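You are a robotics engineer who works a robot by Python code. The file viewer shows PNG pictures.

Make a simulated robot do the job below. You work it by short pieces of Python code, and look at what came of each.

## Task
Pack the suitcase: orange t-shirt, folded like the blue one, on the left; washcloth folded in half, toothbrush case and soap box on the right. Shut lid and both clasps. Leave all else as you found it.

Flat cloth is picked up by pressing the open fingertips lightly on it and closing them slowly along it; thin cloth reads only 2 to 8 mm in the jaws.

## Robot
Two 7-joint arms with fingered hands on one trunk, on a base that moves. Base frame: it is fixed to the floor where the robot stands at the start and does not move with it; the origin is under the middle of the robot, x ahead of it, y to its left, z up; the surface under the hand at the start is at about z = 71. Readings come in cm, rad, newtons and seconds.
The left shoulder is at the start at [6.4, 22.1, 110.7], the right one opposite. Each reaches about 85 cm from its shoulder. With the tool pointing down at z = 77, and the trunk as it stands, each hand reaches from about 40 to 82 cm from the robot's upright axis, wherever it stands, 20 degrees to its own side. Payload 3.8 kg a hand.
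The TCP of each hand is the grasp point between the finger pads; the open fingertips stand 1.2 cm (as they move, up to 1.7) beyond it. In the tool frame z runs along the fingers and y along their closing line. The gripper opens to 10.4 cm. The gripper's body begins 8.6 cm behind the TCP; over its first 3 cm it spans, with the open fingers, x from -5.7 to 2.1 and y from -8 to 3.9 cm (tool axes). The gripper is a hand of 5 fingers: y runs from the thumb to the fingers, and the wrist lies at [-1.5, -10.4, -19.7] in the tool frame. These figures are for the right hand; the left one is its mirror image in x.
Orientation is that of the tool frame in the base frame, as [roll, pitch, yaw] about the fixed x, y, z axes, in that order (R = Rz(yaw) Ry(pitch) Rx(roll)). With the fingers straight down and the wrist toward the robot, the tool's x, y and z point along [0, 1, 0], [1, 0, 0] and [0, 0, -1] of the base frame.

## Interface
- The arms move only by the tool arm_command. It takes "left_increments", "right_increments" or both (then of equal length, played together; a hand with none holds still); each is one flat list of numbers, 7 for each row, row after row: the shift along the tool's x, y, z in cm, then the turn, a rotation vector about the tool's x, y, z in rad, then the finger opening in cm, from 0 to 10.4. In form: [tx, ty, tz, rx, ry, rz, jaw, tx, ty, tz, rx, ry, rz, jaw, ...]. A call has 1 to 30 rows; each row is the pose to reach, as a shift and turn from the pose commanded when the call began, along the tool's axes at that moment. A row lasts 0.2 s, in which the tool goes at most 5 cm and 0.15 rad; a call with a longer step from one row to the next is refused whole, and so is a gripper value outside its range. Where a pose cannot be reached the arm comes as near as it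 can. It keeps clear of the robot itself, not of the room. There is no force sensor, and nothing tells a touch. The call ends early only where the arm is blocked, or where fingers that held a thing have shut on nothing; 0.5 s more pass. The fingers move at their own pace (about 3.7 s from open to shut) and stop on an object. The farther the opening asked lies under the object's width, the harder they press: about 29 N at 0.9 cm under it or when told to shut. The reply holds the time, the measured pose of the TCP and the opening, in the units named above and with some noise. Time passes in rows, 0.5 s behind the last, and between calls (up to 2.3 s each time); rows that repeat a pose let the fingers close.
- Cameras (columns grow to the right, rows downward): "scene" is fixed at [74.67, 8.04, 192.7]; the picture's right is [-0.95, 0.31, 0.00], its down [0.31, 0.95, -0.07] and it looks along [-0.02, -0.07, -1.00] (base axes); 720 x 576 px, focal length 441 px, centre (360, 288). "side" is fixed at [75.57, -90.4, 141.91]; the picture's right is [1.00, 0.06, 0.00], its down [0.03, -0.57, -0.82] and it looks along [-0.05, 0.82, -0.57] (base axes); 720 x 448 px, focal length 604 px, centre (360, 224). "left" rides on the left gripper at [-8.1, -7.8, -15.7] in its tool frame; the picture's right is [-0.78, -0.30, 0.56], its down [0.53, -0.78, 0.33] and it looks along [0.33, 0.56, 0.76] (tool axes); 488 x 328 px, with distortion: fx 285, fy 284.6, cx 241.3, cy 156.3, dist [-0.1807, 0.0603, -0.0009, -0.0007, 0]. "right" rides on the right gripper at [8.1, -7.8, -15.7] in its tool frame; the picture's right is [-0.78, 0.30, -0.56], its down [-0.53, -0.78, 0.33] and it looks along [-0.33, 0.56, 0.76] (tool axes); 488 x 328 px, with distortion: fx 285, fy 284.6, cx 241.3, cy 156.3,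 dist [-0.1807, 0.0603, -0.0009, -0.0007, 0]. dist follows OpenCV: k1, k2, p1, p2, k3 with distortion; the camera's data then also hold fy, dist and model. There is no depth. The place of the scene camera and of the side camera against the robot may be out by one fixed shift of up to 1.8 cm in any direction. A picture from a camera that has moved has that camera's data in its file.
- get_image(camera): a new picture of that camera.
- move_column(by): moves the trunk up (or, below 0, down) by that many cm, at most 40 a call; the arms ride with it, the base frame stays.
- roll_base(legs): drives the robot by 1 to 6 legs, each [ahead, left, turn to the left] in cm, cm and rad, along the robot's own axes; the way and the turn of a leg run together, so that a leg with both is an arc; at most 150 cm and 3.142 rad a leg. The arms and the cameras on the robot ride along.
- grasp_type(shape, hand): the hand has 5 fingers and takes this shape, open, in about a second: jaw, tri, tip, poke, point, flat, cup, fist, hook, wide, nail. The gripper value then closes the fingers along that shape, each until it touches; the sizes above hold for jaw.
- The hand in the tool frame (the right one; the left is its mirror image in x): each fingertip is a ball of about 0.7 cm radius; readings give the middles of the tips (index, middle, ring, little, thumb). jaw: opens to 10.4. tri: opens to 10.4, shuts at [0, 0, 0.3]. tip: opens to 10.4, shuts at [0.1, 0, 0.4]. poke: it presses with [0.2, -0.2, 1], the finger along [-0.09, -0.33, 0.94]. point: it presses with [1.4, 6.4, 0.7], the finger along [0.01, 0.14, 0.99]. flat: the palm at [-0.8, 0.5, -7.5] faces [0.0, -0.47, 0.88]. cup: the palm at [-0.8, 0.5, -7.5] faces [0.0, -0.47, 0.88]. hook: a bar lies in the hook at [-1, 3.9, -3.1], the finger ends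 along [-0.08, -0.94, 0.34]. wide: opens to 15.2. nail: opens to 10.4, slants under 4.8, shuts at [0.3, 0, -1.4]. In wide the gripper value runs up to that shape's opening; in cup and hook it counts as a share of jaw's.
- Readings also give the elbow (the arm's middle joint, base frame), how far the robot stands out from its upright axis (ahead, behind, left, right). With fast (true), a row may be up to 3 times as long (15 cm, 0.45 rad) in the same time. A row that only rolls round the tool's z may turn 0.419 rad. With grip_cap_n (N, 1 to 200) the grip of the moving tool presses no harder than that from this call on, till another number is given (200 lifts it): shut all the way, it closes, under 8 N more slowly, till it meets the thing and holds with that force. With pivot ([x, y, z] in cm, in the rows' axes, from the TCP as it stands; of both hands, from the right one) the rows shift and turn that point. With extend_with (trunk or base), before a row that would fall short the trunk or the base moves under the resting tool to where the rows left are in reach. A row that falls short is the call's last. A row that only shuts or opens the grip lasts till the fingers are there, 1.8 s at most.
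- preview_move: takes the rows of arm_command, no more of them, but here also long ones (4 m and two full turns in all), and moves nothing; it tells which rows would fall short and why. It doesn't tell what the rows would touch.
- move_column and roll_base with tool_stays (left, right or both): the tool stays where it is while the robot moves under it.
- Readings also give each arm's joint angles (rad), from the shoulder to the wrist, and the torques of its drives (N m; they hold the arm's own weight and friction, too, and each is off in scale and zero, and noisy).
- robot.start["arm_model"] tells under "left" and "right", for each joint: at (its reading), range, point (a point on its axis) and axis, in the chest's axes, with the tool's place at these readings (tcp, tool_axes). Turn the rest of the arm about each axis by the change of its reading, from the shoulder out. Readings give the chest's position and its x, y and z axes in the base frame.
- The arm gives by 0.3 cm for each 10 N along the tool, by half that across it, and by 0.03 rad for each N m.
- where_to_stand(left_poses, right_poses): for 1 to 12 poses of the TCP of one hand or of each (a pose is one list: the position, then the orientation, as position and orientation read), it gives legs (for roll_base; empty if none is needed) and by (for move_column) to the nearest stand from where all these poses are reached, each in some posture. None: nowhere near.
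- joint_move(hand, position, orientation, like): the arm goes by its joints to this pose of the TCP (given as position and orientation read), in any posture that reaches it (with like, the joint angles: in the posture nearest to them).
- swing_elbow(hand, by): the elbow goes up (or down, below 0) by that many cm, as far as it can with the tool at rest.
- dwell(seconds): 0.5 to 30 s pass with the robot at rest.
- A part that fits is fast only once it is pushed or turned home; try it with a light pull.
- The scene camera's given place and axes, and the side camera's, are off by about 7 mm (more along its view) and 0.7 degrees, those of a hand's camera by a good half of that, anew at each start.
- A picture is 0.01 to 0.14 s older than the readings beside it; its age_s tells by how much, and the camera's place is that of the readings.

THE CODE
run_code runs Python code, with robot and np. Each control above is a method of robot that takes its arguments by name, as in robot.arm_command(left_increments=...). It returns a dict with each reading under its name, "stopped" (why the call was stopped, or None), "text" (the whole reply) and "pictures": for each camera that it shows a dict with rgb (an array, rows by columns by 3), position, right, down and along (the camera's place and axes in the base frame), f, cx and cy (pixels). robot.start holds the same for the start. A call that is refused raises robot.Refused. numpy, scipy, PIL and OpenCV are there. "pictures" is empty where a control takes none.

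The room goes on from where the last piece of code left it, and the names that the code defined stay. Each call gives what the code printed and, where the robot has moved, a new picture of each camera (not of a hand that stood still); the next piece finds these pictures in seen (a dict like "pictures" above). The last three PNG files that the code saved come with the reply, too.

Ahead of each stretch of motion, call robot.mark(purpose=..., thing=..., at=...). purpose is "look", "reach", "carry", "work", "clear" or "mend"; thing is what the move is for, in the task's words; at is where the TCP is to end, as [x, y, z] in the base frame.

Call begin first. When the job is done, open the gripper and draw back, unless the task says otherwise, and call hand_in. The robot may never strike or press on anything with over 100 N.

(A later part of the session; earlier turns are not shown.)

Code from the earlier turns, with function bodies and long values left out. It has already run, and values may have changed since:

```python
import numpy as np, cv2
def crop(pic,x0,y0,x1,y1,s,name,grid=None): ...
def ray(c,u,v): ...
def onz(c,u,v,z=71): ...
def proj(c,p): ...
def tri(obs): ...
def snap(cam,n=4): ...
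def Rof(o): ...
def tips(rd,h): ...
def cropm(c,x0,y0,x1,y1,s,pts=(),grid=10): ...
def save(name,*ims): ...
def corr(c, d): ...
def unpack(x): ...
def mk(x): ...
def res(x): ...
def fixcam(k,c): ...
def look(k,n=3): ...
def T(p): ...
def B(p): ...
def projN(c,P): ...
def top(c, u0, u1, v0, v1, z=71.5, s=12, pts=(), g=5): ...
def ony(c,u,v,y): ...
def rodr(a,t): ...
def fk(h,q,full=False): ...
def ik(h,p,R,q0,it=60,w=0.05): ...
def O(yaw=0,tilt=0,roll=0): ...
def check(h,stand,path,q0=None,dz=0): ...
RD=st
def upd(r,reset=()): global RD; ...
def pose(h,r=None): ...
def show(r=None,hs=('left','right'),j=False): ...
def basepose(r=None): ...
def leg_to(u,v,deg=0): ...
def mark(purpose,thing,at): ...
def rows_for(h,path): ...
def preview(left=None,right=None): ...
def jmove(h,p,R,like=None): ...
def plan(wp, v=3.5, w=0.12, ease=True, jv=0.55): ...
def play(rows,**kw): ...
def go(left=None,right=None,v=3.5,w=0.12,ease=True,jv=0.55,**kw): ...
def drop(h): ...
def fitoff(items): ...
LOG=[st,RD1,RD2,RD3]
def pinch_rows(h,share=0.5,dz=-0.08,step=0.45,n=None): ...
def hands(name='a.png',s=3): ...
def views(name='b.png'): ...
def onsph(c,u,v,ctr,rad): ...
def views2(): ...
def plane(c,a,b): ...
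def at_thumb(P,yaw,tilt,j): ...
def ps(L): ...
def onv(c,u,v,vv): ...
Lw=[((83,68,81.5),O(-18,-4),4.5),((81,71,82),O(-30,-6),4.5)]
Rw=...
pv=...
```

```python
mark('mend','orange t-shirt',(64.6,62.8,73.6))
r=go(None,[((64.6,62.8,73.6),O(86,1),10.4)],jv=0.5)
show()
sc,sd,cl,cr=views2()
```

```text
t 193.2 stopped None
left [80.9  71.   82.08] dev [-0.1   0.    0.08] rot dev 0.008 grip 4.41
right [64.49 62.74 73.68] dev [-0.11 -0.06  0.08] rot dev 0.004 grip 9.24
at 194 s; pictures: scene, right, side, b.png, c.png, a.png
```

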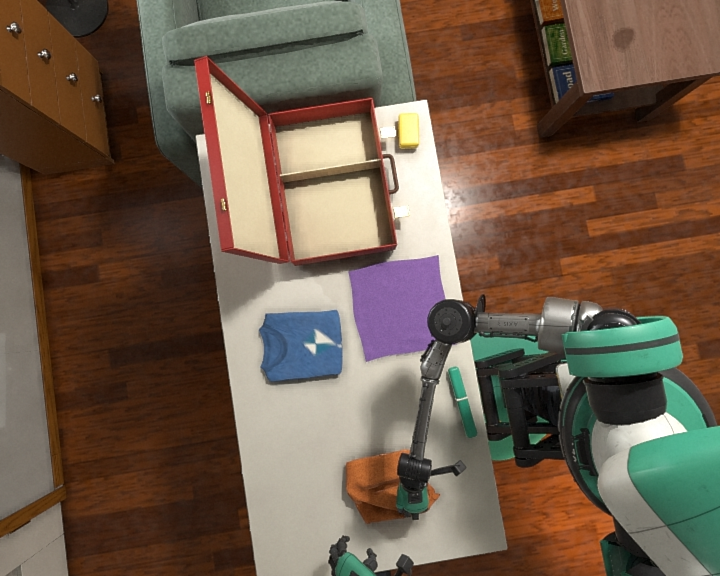

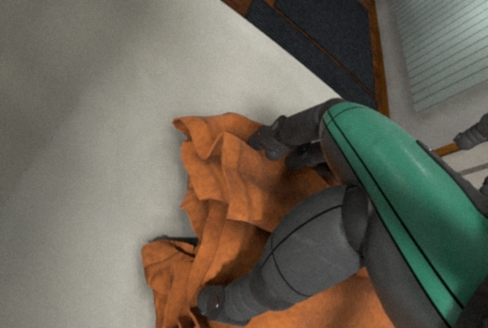

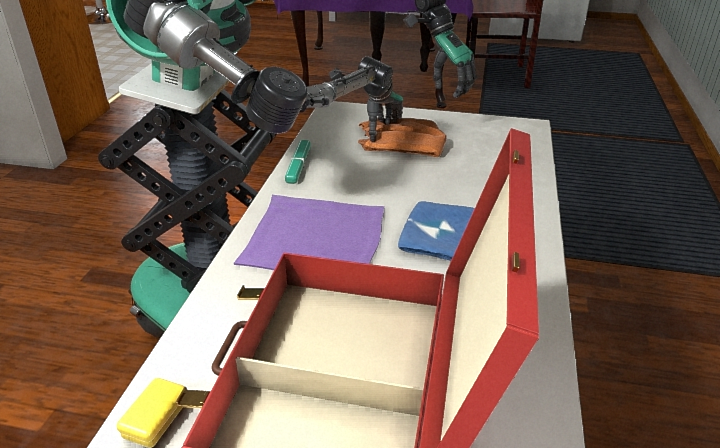

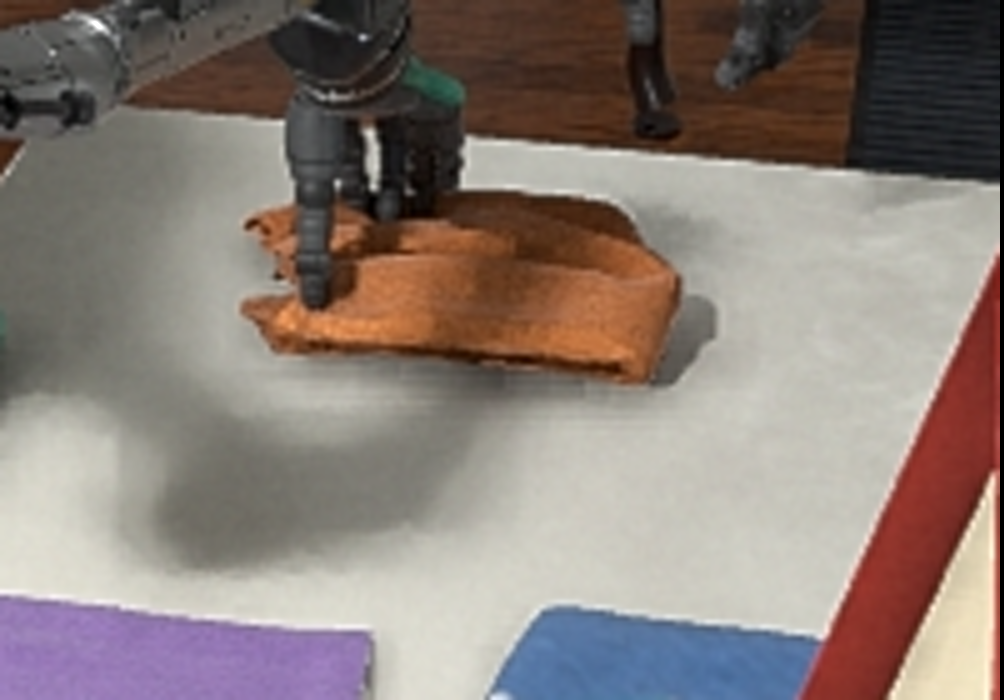

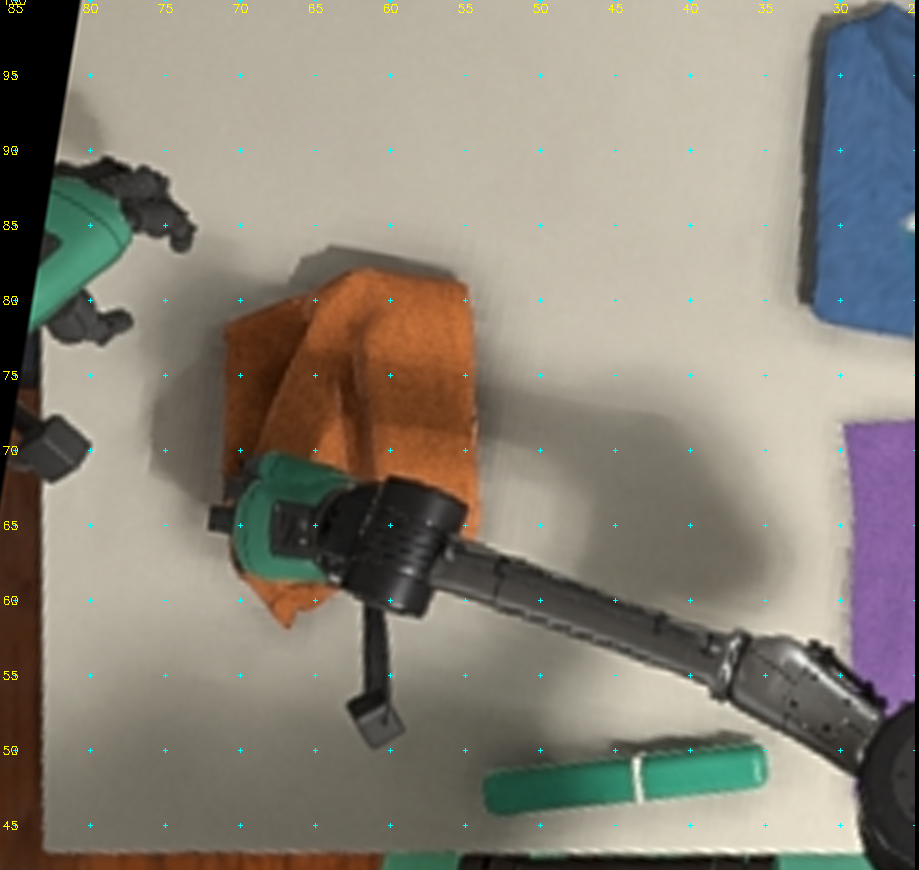

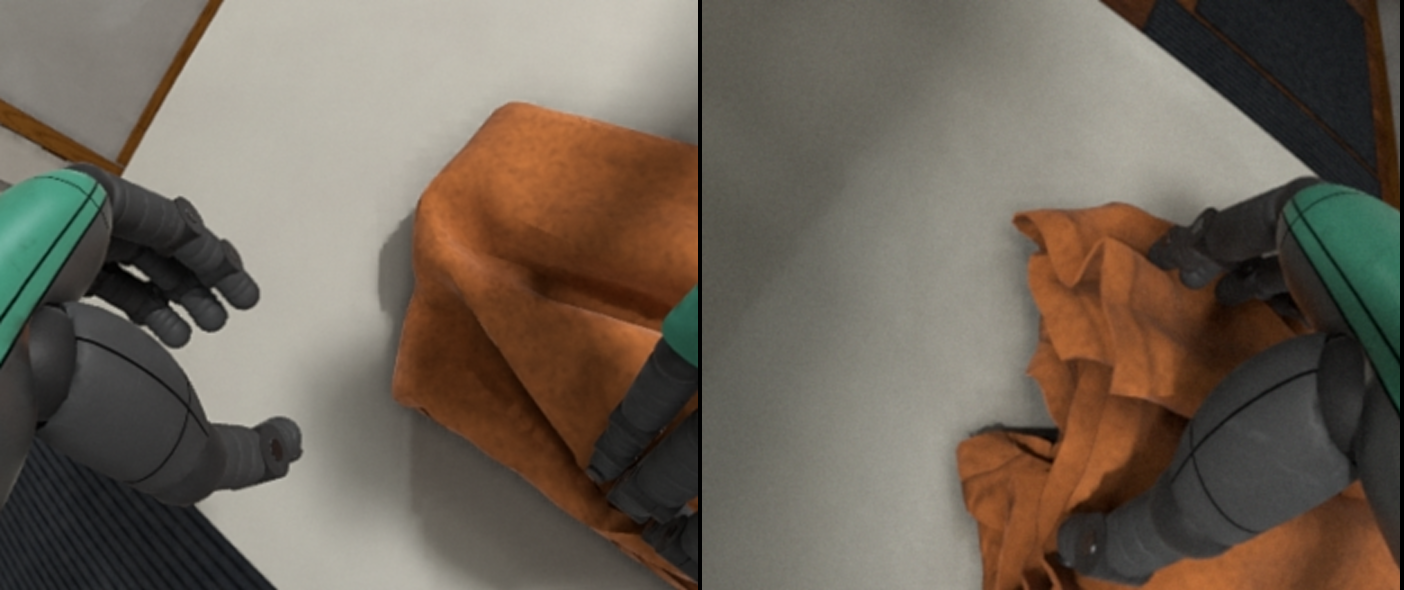

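```python
mark('clear','orange t-shirt',(72,52,86))
wps=[((64.6,62.8,78),O(86,1),9.2),((67,58,84),O(65,0),7),((72,50,86),O(30,-4),4.5)]
pv=robot.preview_move(right_increments=rows_for('right',wps));print(pv['text'][:300])
if 'short' not in pv['text']:
    r=go(None,wps,v=3)
    show()
    sc,sd,cl,cr=views2()
```

```text
every row is in reach
right fingertips at the last pose, as now bent (base frame): [[83.9, 40.6, 85.4], [84.7, 39.1, 85.3], [85.4, 37.6, 85.7], [85.8, 36.1, 87.6], [73.6, 36.2, 86.4]]
t 197.4 stopped None
left [80.9  71.03 82.1 ] dev [-0.1   0.03  0.1 ] rot dev 0.007 grip 4.41
right [71.88 50.06 86.11] dev [-0.12  0.06  0.11] rot dev 0.004 grip 4.45
at 197 s; pictures: scene, right, side, b.png, c.png, a.png
```

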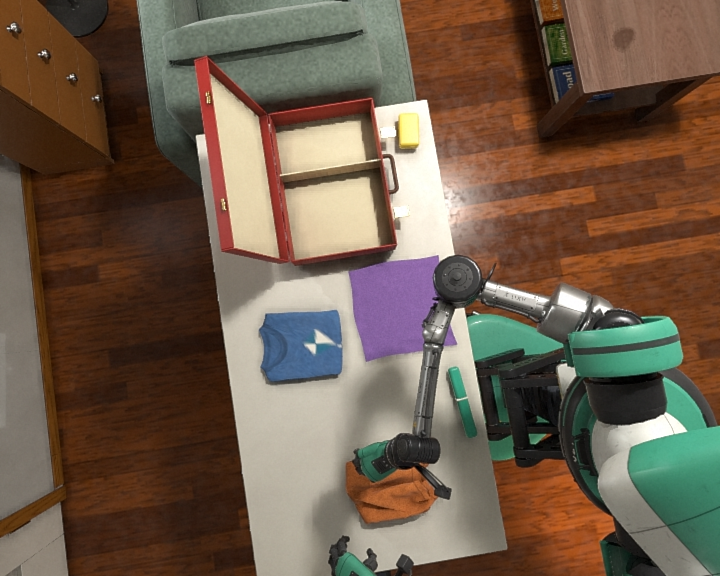

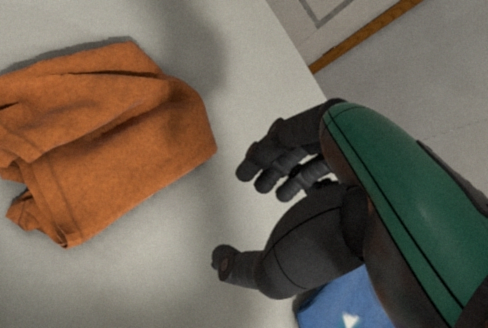

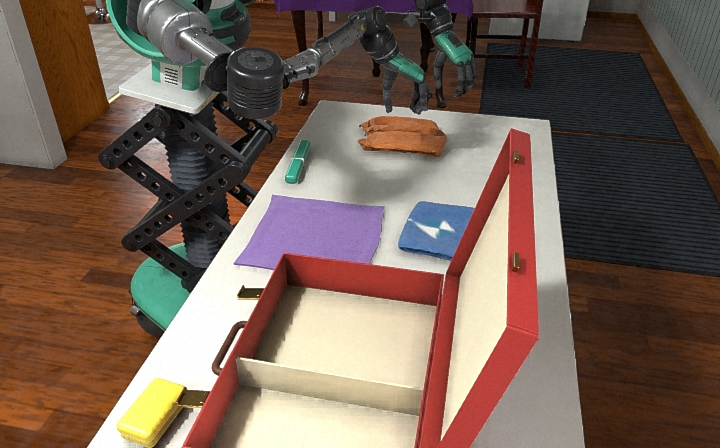

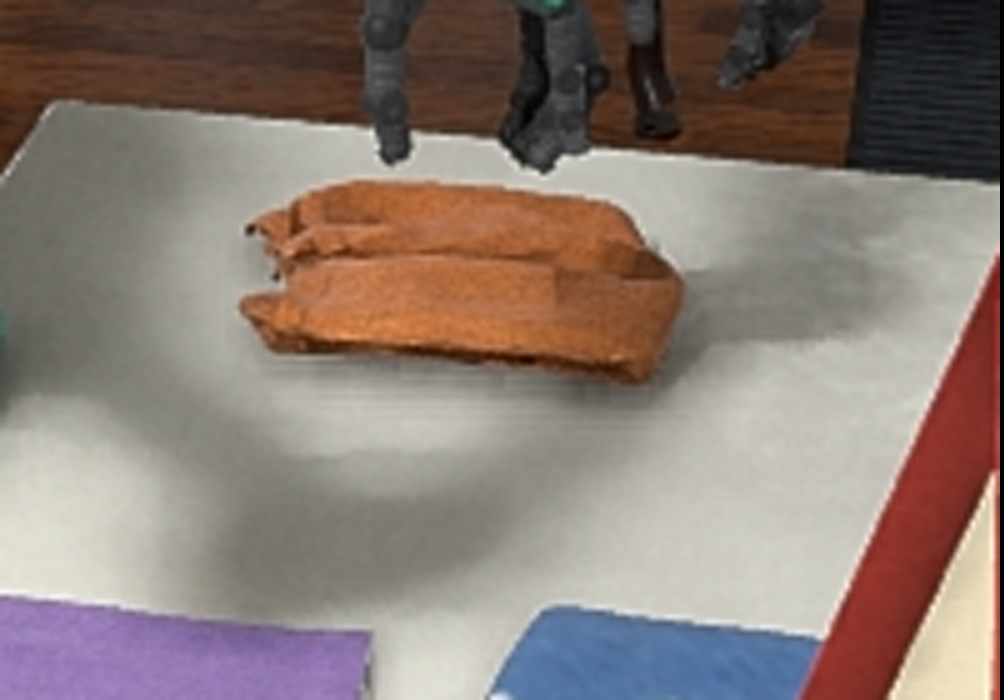

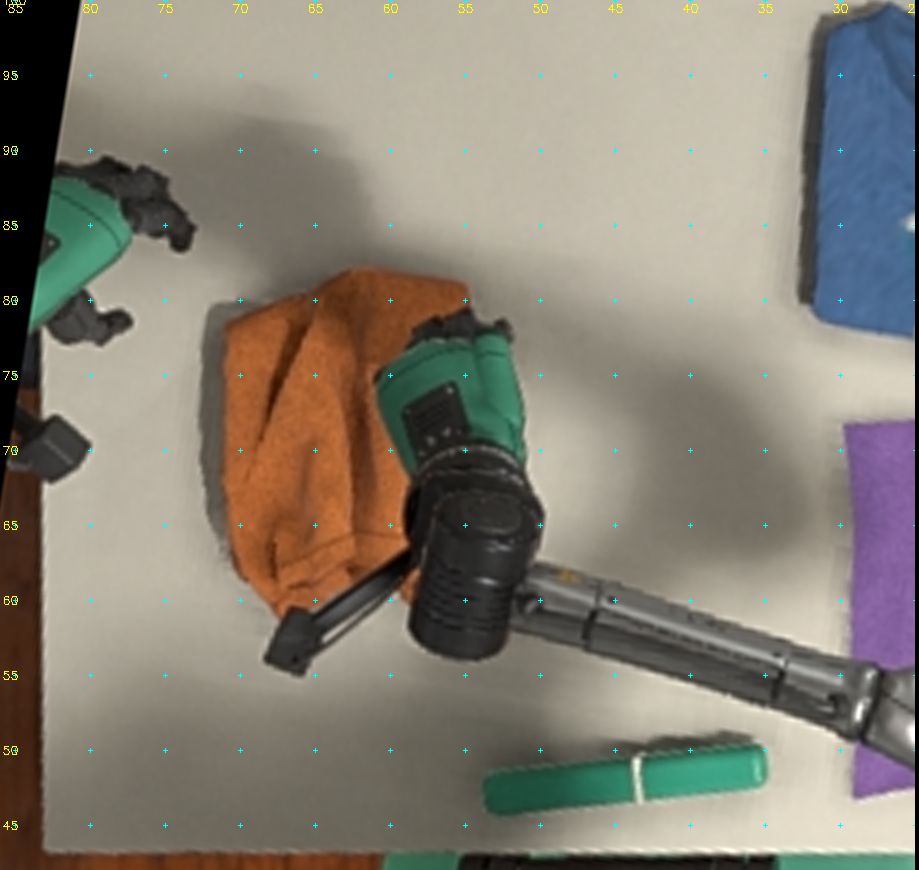

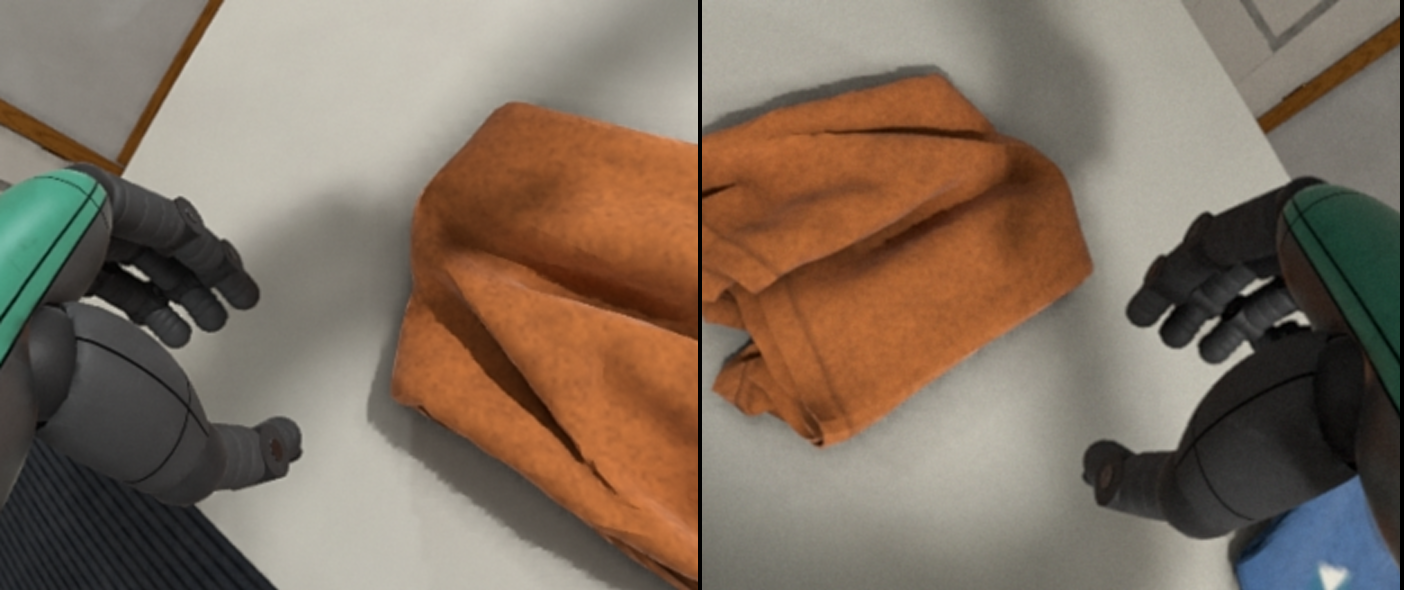

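```python
print('A',tri([(cr,217.2,150),(cl,384.4,56.7)]),tri([(cr,217.2,150),(cl,384.4,56.7),(sd,439.6,156.2)]))
print('C',tri([(cr,131,40),(cl,318.3,223.3)]))
for z in (71.5,72.5,73.5):
    print(z,'A',onz(cr,217.2,150,z),onz(cl,384.4,56.7,z),'C',onz(cr,131,40,z),onz(cl,318.3,223.3,z))
save('a.png',top(cl,55,90,48,78,z=72.3,s=22),top(cr,55,90,48,78,z=72.3,s=22))
save('b.png',cropm(sd,340,105,460,170,9,grid=0))
save('c.png',top(sc,50,100,-45,10,z=78,s=16))
print(LOG[-3:] if len(LOG) else None)
```

```text
A (array([87.58, 41.36, 74.72]), [0.24, 0.24]) (array([88.48, 40.64, 72.64]), [0.75, 0.6, 0.36])
C (array([87.81, 56.92, 74.68]), [0.2, 0.2])
71.5 A [89.94 40.98 71.5 ] [88.29 39.67 71.5 ] C [90.09 58.42 71.5 ] [88.58 57.3  71.5 ]
72.5 A [89.29 41.06 72.5 ] [88.   40.26 72.5 ] C [89.43 57.91 72.5 ] [88.29 57.22 72.5 ]
73.5 A [88.63 41.13 73.5 ] [87.72 40.84 73.5 ] C [88.77 57.4  73.5 ] [87.99 57.14 73.5 ]
[{'stopped': None, 'text': "time_s: 175.2\nleft_position: [89.0, 47.53, 73.32]\nleft_orientation: [-2.932, 0.005, 1.554]\nleft_grip_width: 0.23\nleft_shape: jaw\nleft_fingertips: [[-0.1, 1.3, 0.48], [1.09, 0.82, 0.39], [2.72, 0.39, 0.01], [4.22, 0.48, -1.17], [0.02, 0.0, 0.03]]\nleft_joint angles: [1.438, 0.529, -1.58, 1.408, 0.913, -1.161, 1.176]\nleft_joint torques: [18.94, 0.71, 6.9, 1.21, -1.04, 0.29, 0.07]\nleft_elbow: [64.9, 75.8, 102.28]\nright_position: [60.85, 1.42, 92.03]\nright_orientation: [3.142, -0.004, 1.587]\nright_grip_width: 4.49\nright_shape: jaw\nright_fingertips: [[0.59, 2.98, 0.41], [-1.06, 3.08, 0.45], [-2.79, 3.0, 0.0], [-4.23, 3.23, -1.28], [-0.01, -2.99, 0.27]]\nright_joint angles: [1.436, 2.014, -1.288, 2.293, 1.573, -0.834, 0.162]\nright_joint torques: [3.44, 2.66, 7.65, -2.44, 0.28, 1.02, 0.01]\nright_elbow: [17.59, -1.8, 114.7]\nleft joints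 allow a turn about the tool's z of: [1.571, -1.222]\ntrunk travel left (down, up): [-19.0, 26.7]\nrobot x, y, heading: [28.17, 46.86, -0.153]\nstands out: [66.0, 39.0, 41.0, 56.0]\nchest position: [30.65, 46.42, 111.48]\nchest axes: [[0.9705, -0.1532, -0.1862], [0.156, 0.9878, 0.0001], [0.1839, -0.0292, 0.9825]]", 'time_s': 175.2, 'left_position': [89.0, 47.53, 73.32], 'left_orientation': [-2.932, 0.005, 1.554], 'left_grip_width': 0.23, 'left_shape': 'jaw', 'left_fingertips': [[-0.1, 1.3, 0.48], [1.09, 0.82, 0.39], [2.72, 0.39, 0.01], [4.22, 0.48, -1.17], [0.02, 0.0, 0.03]], 'left_joint angles': [1.438, 0.529, -1.58, 1.408, 0.913, -1.161, 1.176], 'left_joint torques': [18.94, 0.71, 6.9, 1.21, -1.04, 0.29, 0.07], 'left_elbow': [64.9, 75.8, 102.28], 'right_position': [60.85, 1.42, 92.03], 'right_orientation': [3.142, -0.004, 1.587], 'right_grip_width': 4.49, 'right_shape': 'jaw', 'right_fingertips': [[0.59, 2.98, 0.41], [-1.06, 3.08, 0.45], [-2.79, 3.0, 0.0], [-4.23, 3.23, -1.28], [-0.01, -2.99, 0.27]], 'right_joint angles': [1.436, 2.014, -1.288, 2.293, 1.573, -0.834, 0.162], 'right_joint torques': [3.44, 2.66, 7.65, -2.44, 0.28, 1.02, 0.01], 'right_elbow': [17.59, -1.8, 114.7], "left joints allow a turn about the tool's z of": [1.571, -1.222], 'trunk travel left (down, up)': [-19.0, 26.7], 'robot x, y, heading': [28.17, 46.86, -0.153], 'stands out': [66.0, 39.0, 41.0, 56.0], 'chest position': [30.65, 46.42, 111.48], 'chest axes': [[0.9705, -0.1532, -0.1862], [0.156, 0.9878, 0.0001], [0.1839, -0.0292, 0.9825]], 'pictures': {}}, {'stopped': None, 'text': "time_s: 181.7\nleft_position: [91.08, 57.35, 82.08]\nleft_orientation: [-3.042, 0.003, 0.894]\nleft_grip_width: 4.41\nleft_shape: jaw\nleft_fingertips: [[-0.59, 2.88, 0.44], [1.15, 2.89, 0.36], [2.76, 2.99, -0.06], [4.31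, 3.08, -1.19], [0.07, -2.96, 0.33]]\nleft_joint angles: [1.555, 0.906, -1.525, 1.557, 1.363, -0.916, 0.168]\nleft_joint torques: [17.7, 0.76, 7.9, 0.17, -0.27, 0.72, 0.03]\nleft_elbow: [60.89, 85.41, 106.91]\nright_position: [85.26, 34.02, 82.53]\nright_orientation: [-3.039, 0.002, 1.937]\nright_grip_width: 4.49\nright_shape: jaw\nright_fingertips: [[0.59, 2.98, 0.41], [-1.06, 3.08, 0.45], [-2.79, 3.0, 0.0], [-4.23, 3.23, -1.28], [-0.01, -2.99, 0.27]]\nright_joint angles: [1.428, 0.557, -1.36, 1.583, 1.03, -1.126, 0.524]\nright_joint torques: [17.1, -0.78, 8.73, -0.09, 0.05, 0.72, -0.01]\nright_elbow: [53.79, 7.3, 102.89]\nleft joints allow a turn about the tool's z of: [1.396, -2.618]\nright joints allow a turn about the tool's z of: [2.094, -1.571]\ntrunk travel left (down, up): [-19.0, 26.7]\nrobot x, y, heading: [28.17, 46.86, -0.153]\nstands out: [68.0, 39.0, 50.0, 42.0]\nchest position: [30.63, 46.43, 111.55]\nchest axes: [[0.9706, -0.1533, -0.1854], [0.156, 0.9878, 0.0001], [0.1831, -0.029, 0.9827]]", 'time_s': 181.7, 'left_position': [91.08, 57.35, 82.08], 'left_orientation': [-3.042, 0.003, 0.894], 'left_grip_width': 4.41, 'left_shape': 'jaw', 'left_fingertips': [[-0.59, 2.88, 0.44], [1.15, 2.89, 0.36], [2.76, 2.99, -0.06], [4.31, 3.08, -1.19], [0.07, -2.96, 0.33]], 'left_joint angles': [1.555, 0.906, -1.525, 1.557, 1.363, -0.916, 0.168], 'left_joint torques': [17.7, 0.76, 7.9, 0.17, -0.27, 0.72, 0.03], 'left_elbow': [60.89, 85.41, 106.91], 'right_position': [85.26, 34.02, 82.53], 'right_orientation': [-3.039, 0.002, 1.937], 'right_grip_width': 4.49, 'right_shape': 'jaw', 'right_fingertips': [[0.59, 2.98, 0.41], [-1.06, 3.08, 0.45], [-2.79, 3.0, 0.0], [-4.23, 3.23, -1.28], [-0.01, -2.99, 0.27]], 'right_joint angles': [1.428, 0.557, -1.36, 1.583, 1.03, -1.126, 0.524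], 'right_joint torques': [17.1, -0.78, 8.73, -0.09, 0.05, 0.72, -0.01], 'right_elbow': [53.79, 7.3, 102.89], "left joints allow a turn about the tool's z of": [1.396, -2.618], "right joints allow a turn about the tool's z of": [2.094, -1.571], 'trunk travel left (down, up)': [-19.0, 26.7], 'robot x, y, heading': [28.17, 46.86, -0.153], 'stands out': [68.0, 39.0, 50.0, 42.0], 'chest position': [30.63, 46.43, 111.55], 'chest axes': [[0.9706, -0.1533, -0.1854], [0.156, 0.9878, 0.0001], [0.1831, -0.029, 0.9827]], 'pictures': {}}, {'stopped': None, 'text': "time_s: 185.2\nleft_position: [91.07, 57.36, 82.09]\nleft_orientation: [-3.042, 0.001, 0.893]\nleft_grip_width: 4.41\nleft_shape: jaw\nleft_fingertips: [[-0.59, 2.88, 0.44], [1.15, 2.89, 0.36], [2.76, 2.99, -0.06], [4.31, 3.08, -1.19], [0.07, -2.96, 0.33]]\nleft_joint angles: [1.555, 0.904, -1.525, 1.555, 1.363, -0.915, 0.168]\nleft_joint torques: [17.19, 0.65, 8.28, 0.46, -0.26, 0.79, -0.01]\nleft_elbow: [60.89, 85.41, 106.91]\nright_position: [73.11, 48.95, 73.83]\nright_orientation: [3.124, 0.002, 2.916]\nright_grip_width: 4.49\nright_shape: jaw\nright_fingertips: [[0.59, 2.98, 0.41], [-1.13, 2.87, 0.36], [-2.79, 3.0, 0.0], [-4.23, 3.23, -1.28], [-0.01, -2.99, 0.27]]\nright_joint angles: [1.239, 0.419, -1.466, 1.634, 1.328, -0.862, -0.391]\nright_joint torques: [13.36, -1.27, 6.48, 1.17, 0.29, 0.71, 0.03]\nright_elbow: [53.7, 11.09, 97.38]\nright joints allow a turn about the tool's z of: [2.269, -2.443]\ntrunk travel left (down, up): [-19.0, 26.7]\nrobot x, y, heading: [28.17, 46.86, -0.153]\nstands out: [68.0, 39.0, 50.0, 38.0]\nchest position: [30.59, 46.44, 111.57]\nchest axes: [[0.9707, -0.1533, -0.1848], [0.156, 0.9878, 0.0], [0.1825, -0.0288, 0.9828]]", 'time_s': 185.2, 'left_position': [91.07, 57.36, 82.09], 'left_orientation':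 [-3.042, 0.001, 0.893], 'left_grip_width': 4.41, 'left_shape': 'jaw', 'left_fingertips': [[-0.59, 2.88, 0.44], [1.15, 2.89, 0.36], [2.76, 2.99, -0.06], [4.31, 3.08, -1.19], [0.07, -2.96, 0.33]], 'left_joint angles': [1.555, 0.904, -1.525, 1.555, 1.363, -0.915, 0.168], 'left_joint torques': [17.19, 0.65, 8.28, 0.46, -0.26, 0.79, -0.01], 'left_elbow': [60.89, 85.41, 106.91], 'right_position': [73.11, 48.95, 73.83], 'right_orientation': [3.124, 0.002, 2.916], 'right_grip_width': 4.49, 'right_shape': 'jaw', 'right_fingertips': [[0.59, 2.98, 0.41], [-1.13, 2.87, 0.36], [-2.79, 3.0, 0.0], [-4.23, 3.23, -1.28], [-0.01, -2.99, 0.27]], 'right_joint angles': [1.239, 0.419, -1.466, 1.634, 1.328, -0.862, -0.391], 'right_joint torques': [13.36, -1.27, 6.48, 1.17, 0.29, 0.71, 0.03], 'right_elbow': [53.7, 11.09, 97.38], "right joints allow a turn about the tool's z of": [2.269, -2.443], 'trunk travel left (down, up)': [-19.0, 26.7], 'robot x, y, heading': [28.17, 46.86, -0.153], 'stands out': [68.0, 39.0, 50.0, 38.0], 'chest position': [30.59, 46.44, 111.57], 'chest axes': [[0.9707, -0.1533, -0.1848], [0.156, 0.9878, 0.0], [0.1825, -0.0288, 0.9828]], 'pictures': {}}]
at 197 s; pictures: a.png, b.png, c.png
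```

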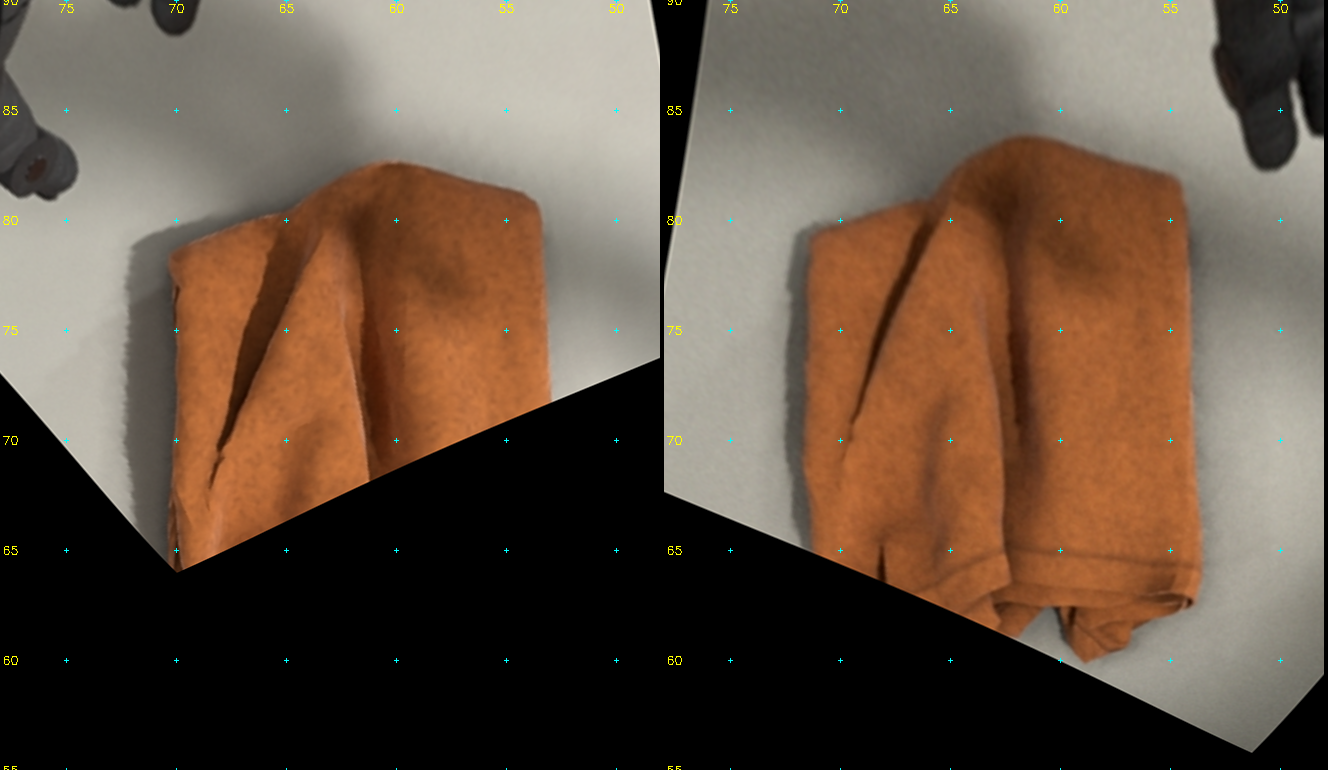

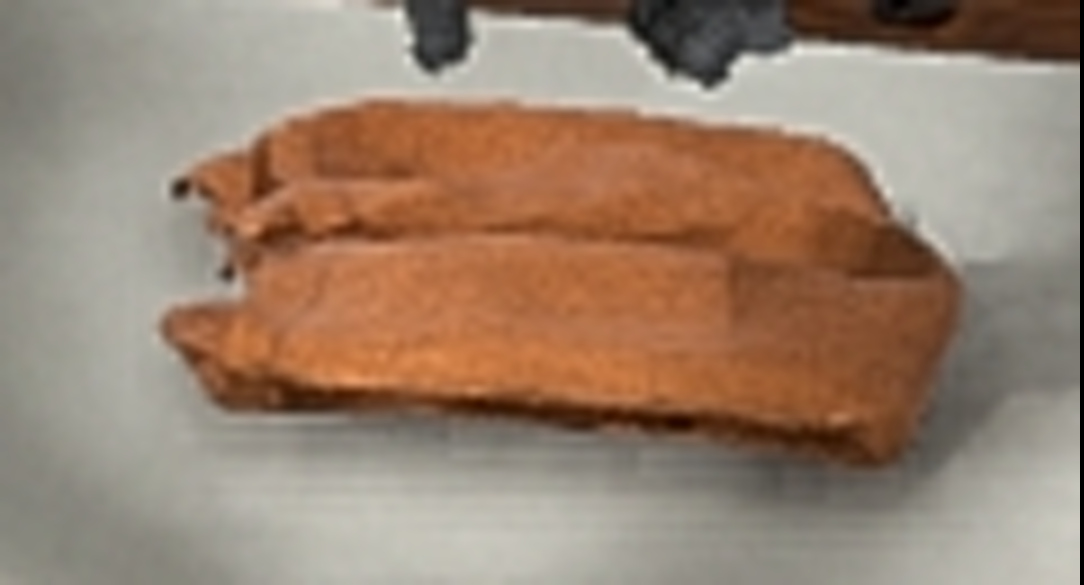

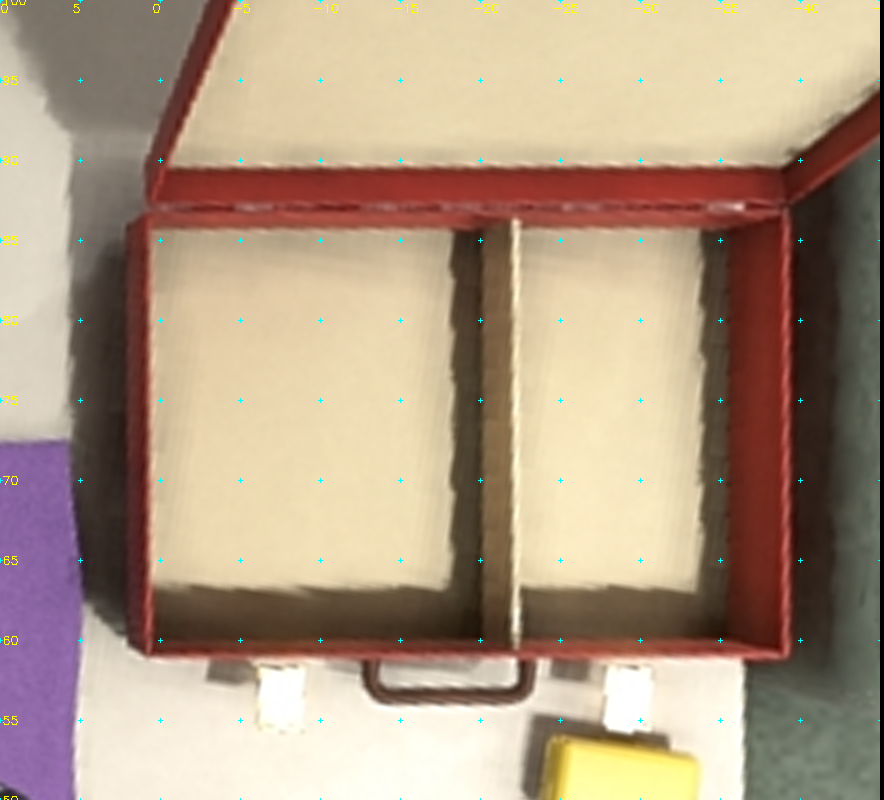

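```python
def tipm(h,j):
    s=1 if h=='right' else -1;y=(j+1.4)/2
    return np.array([[0.6*s,y,0.42],[-1.1*s,y,0.42],[-2.8*s,y,0],[-4.25*s,y+0.2,-1.25],[0,-y,0.28]])
def thumb_pose(h,P,R,j,zlow):
    tm=tipm(h,j)@R.T
    p=np.array([P[0]-tm[4,0],P[1]-tm[4,1],zlow-tm[:4,2].min()])
    return p
def camp(h,p,R): return p+R@np.array([8.1 if h=='right' else -8.1,-7.8,-15.7])
Rr=O(8,-10,11);Rl=O(-4,-10,-13)
pr=thumb_pose('right',(78.3,56.7),Rr,3.5,72.0);pl=thumb_pose('left',(76.2,67.4),Rl,3.5,71.3)
print(pr,pl,camp('right',pr,Rr),camp('left',pl,Rl))
print((pr+tipm('right',3.5)@Rr.T).round(2));print((pl+tipm('left',3.5)@Rl.T).round(2))
def prev(left=None,right=None):
    kw={}
    if left: kw['left_increments']=rows_for('left',left)
    if right: kw['right_increments']=rows_for('right',right)
    pv=robot.preview_move(**kw);t=pv['text'];print('\n'.join(l for l in t.split('\n') if 'fingertips at' not in l)[:700]);return 'short' not in t
up=np.array([0,0,1.])
L=[(pl+up*5,Rl,3.5),(pl,Rl,3.5),(pl+[-1.3,0,0],Rl,0),((75,68.6,85),O(-10,-10,-10),0),((73,68.6,103),O(-15,-5,-8),0)]
Rw=[(pr+up*5,Rr,3.5),(pr,Rr,3.5),(pr+[-1.3,0,0],Rr,0),((75,56,85.5),O(10,-10,10),0),((73,56,103.5),O(15,-5,8),0)]
prev(L,Rw)
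```

```text
[80.74 56.99 73.04] [78.66 67.29 72.37] [75.36 61.24 91.09] [73.66 63.27 90.59]
[[82.99 57.98 72.32]
 [83.17 56.32 72.  ]
 [83.42 54.59 72.09]
 [84.01 53.   72.99]
 [78.3  56.7  73.19]]
[[80.97 66.45 71.68]
 [81.02 68.11 71.3 ]
 [81.15 69.85 71.33]
 [81.62 71.52 72.17]
 [76.2  67.4  72.53]]
every row is in reach
at 197 s; pictures: scene, side
```

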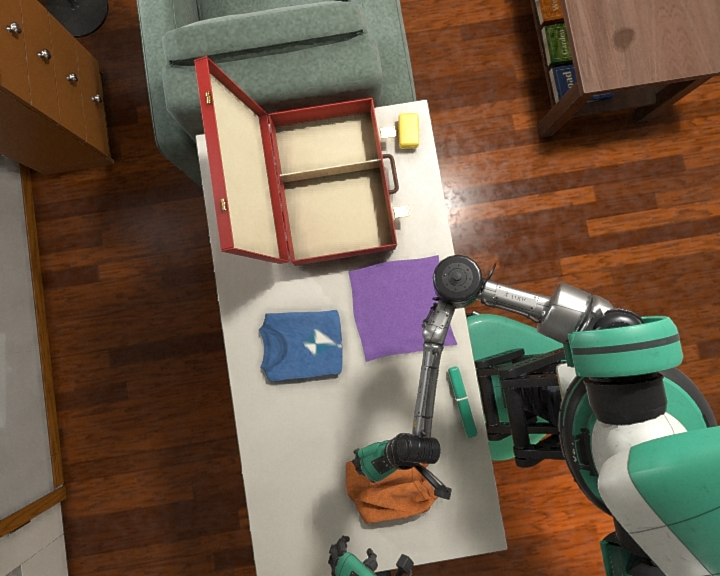

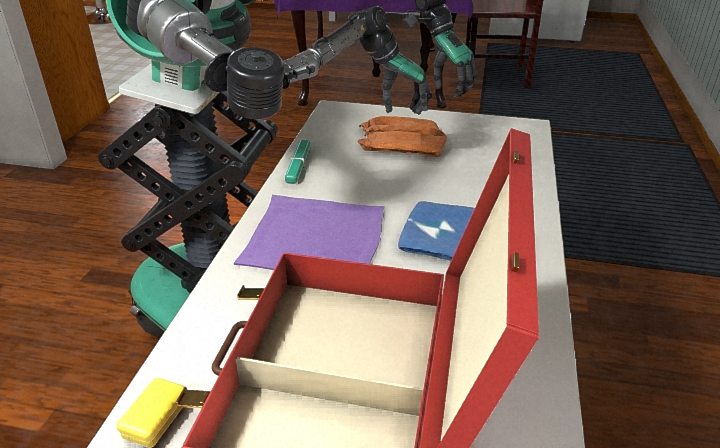

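```python
Rr=O(9,-12,13);Rl=O(-7,-9,-14)
pr=thumb_pose('right',(78.3,56.5),Rr,3.8,72.0);pl=thumb_pose('left',(75.9,67.9),Rl,3.8,71.3)
a,b=camp('right',pr,Rr)+[0,-.3,0],camp('left',pl,Rl)+[0,.5,0]
print(pr,pl,a,b,np.linalg.norm(a-b))
L=[(pl+[0.8,1.2,5.5],O(-12,-8,-11),3.9),(pl+up*3.2,Rl,3.8)]
Rw=[(pr+[-1.5,-1.5,6.5],O(13,-10,10),3.9),(pr+up*3.2,Rr,3.8)]
if prev(L,Rw):
    mark('reach','orange t-shirt',pr)
    r=go(L,Rw,v=[3,1.6]);show()
    sd=look('side',2);cl=look('left',2);cr=look('right',2)
    def drop(h,dz):
        t=tips(RD,h).copy();t[:,2]-=dz;return list(t[[0,1,2,4]])
    save('a.png',cropm(cl,140,60,400,320,2.7,pts=drop('left',3.2),grid=0),cropm(cr,88,60,348,320,2.7,pts=drop('right',3.2),grid=0))
    save('b.png',cropm(sd,340,20,500,180,6,grid=0))
```

```text
[80.88 56.84 73.18] [78.5  67.65 72.38] [76.18 60.21 91.55] [73.03 64.73 90.58] 5.58906514198398
every row is in reach
t 199.5 stopped None
left [78.35 67.63 75.57] dev [-0.15 -0.02 -0.01] rot dev 0.006 grip 3.94
right [80.7  56.89 76.46] dev [-0.17  0.04  0.08] rot dev 0.002 grip 3.9
at 199 s; pictures: scene, right, left, side, a.png, b.png
```

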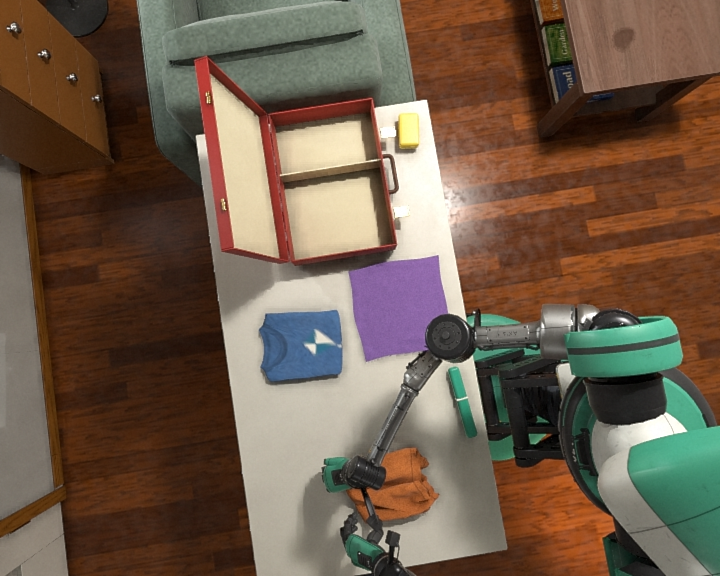

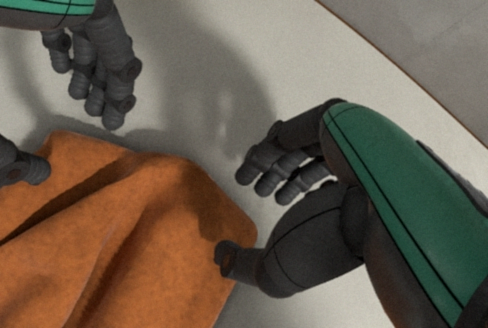

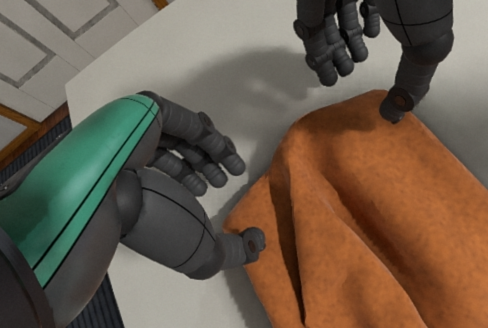

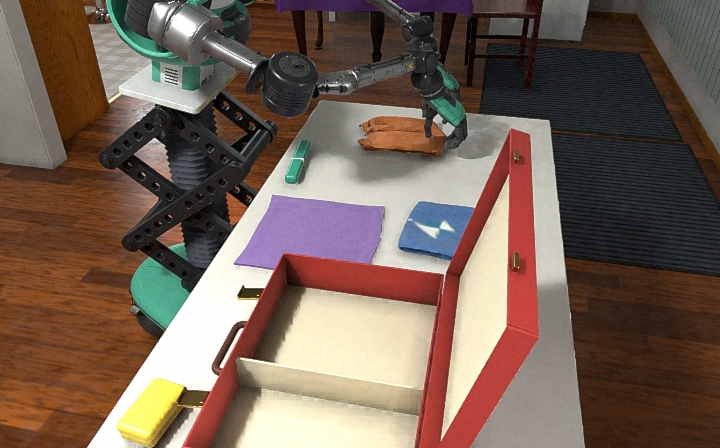

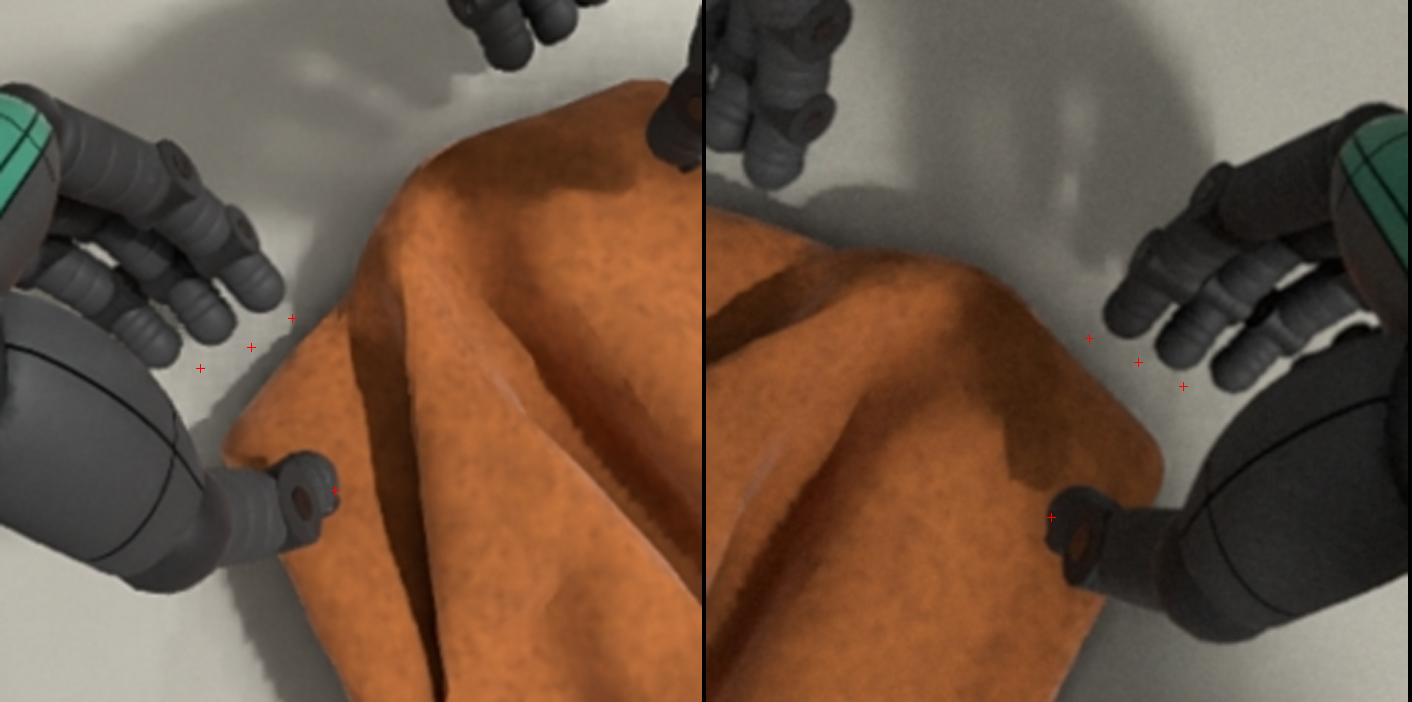

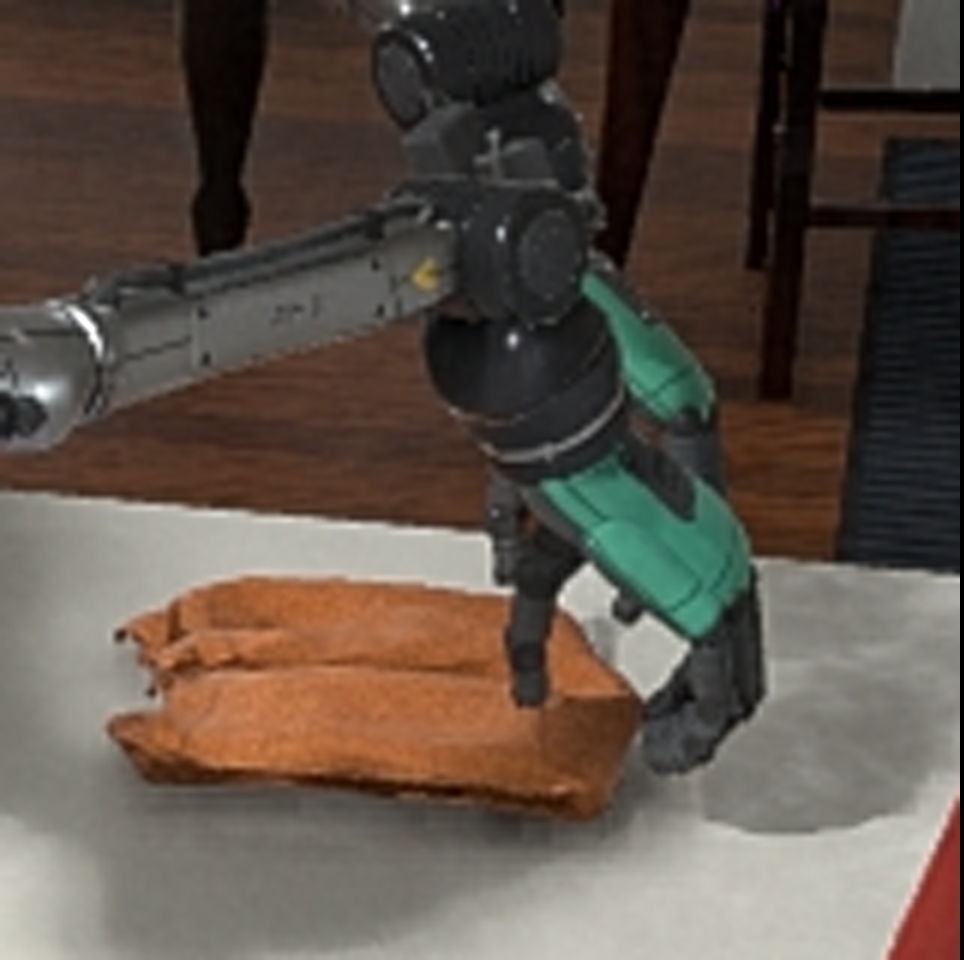

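```python
pr2=pr+[0.5,0,0];pl2=pl+[0.6,0.2,0]
tq0={h:np.array(RD[h+'_joint torques']) for h in ('left','right')}
mark('reach','orange t-shirt',pr2)
r=go([(pl2+up*1.2,Rl,3.8),(pl2,Rl,3.8)],[(pr2+up*1.2,Rr,3.8),(pr2,Rr,3.8)],v=[1.2,0.5]);show()
for h in ('left','right'): print(h,np.array(RD[h+'_joint torques'])-tq0[h],np.array(RD[h+'_fingertips']))
sd=look('side',2);cl=look('left',2);cr=look('right',2)
save('a.png',cropm(cl,140,60,400,320,2.7,grid=0),cropm(cr,88,60,348,320,2.7,grid=0))
save('b.png',cropm(sd,380,100,480,170,9,grid=0))
```

```text
t 201.6 stopped None
left [79.04 67.81 72.41] dev [-0.06 -0.04  0.03] rot dev 0.004 grip 3.67
right [81.29 56.87 73.36] dev [-0.09  0.02  0.18] rot dev 0.005 grip 3.9
left [-0.19 -0.35 -0.33 -0.21  0.08 -0.02 -0.01] [[-0.59  2.63  0.38]
 [ 1.06  2.59  0.43]
 [ 2.78  2.66 -0.04]
 [ 4.29  2.85 -1.19]
 [ 0.03 -2.84  0.42]]
right [-1.03  0.52 -1.24 -1.01  0.09 -0.45 -0.05] [[ 0.63  2.55  0.45]
 [-1.13  2.72  0.43]
 [-2.74  2.73 -0.01]
 [-4.25  2.87 -1.18]
 [-0.03 -2.71  0.2 ]]
at 202 s; pictures: scene, right, left, side, a.png, b.png
```

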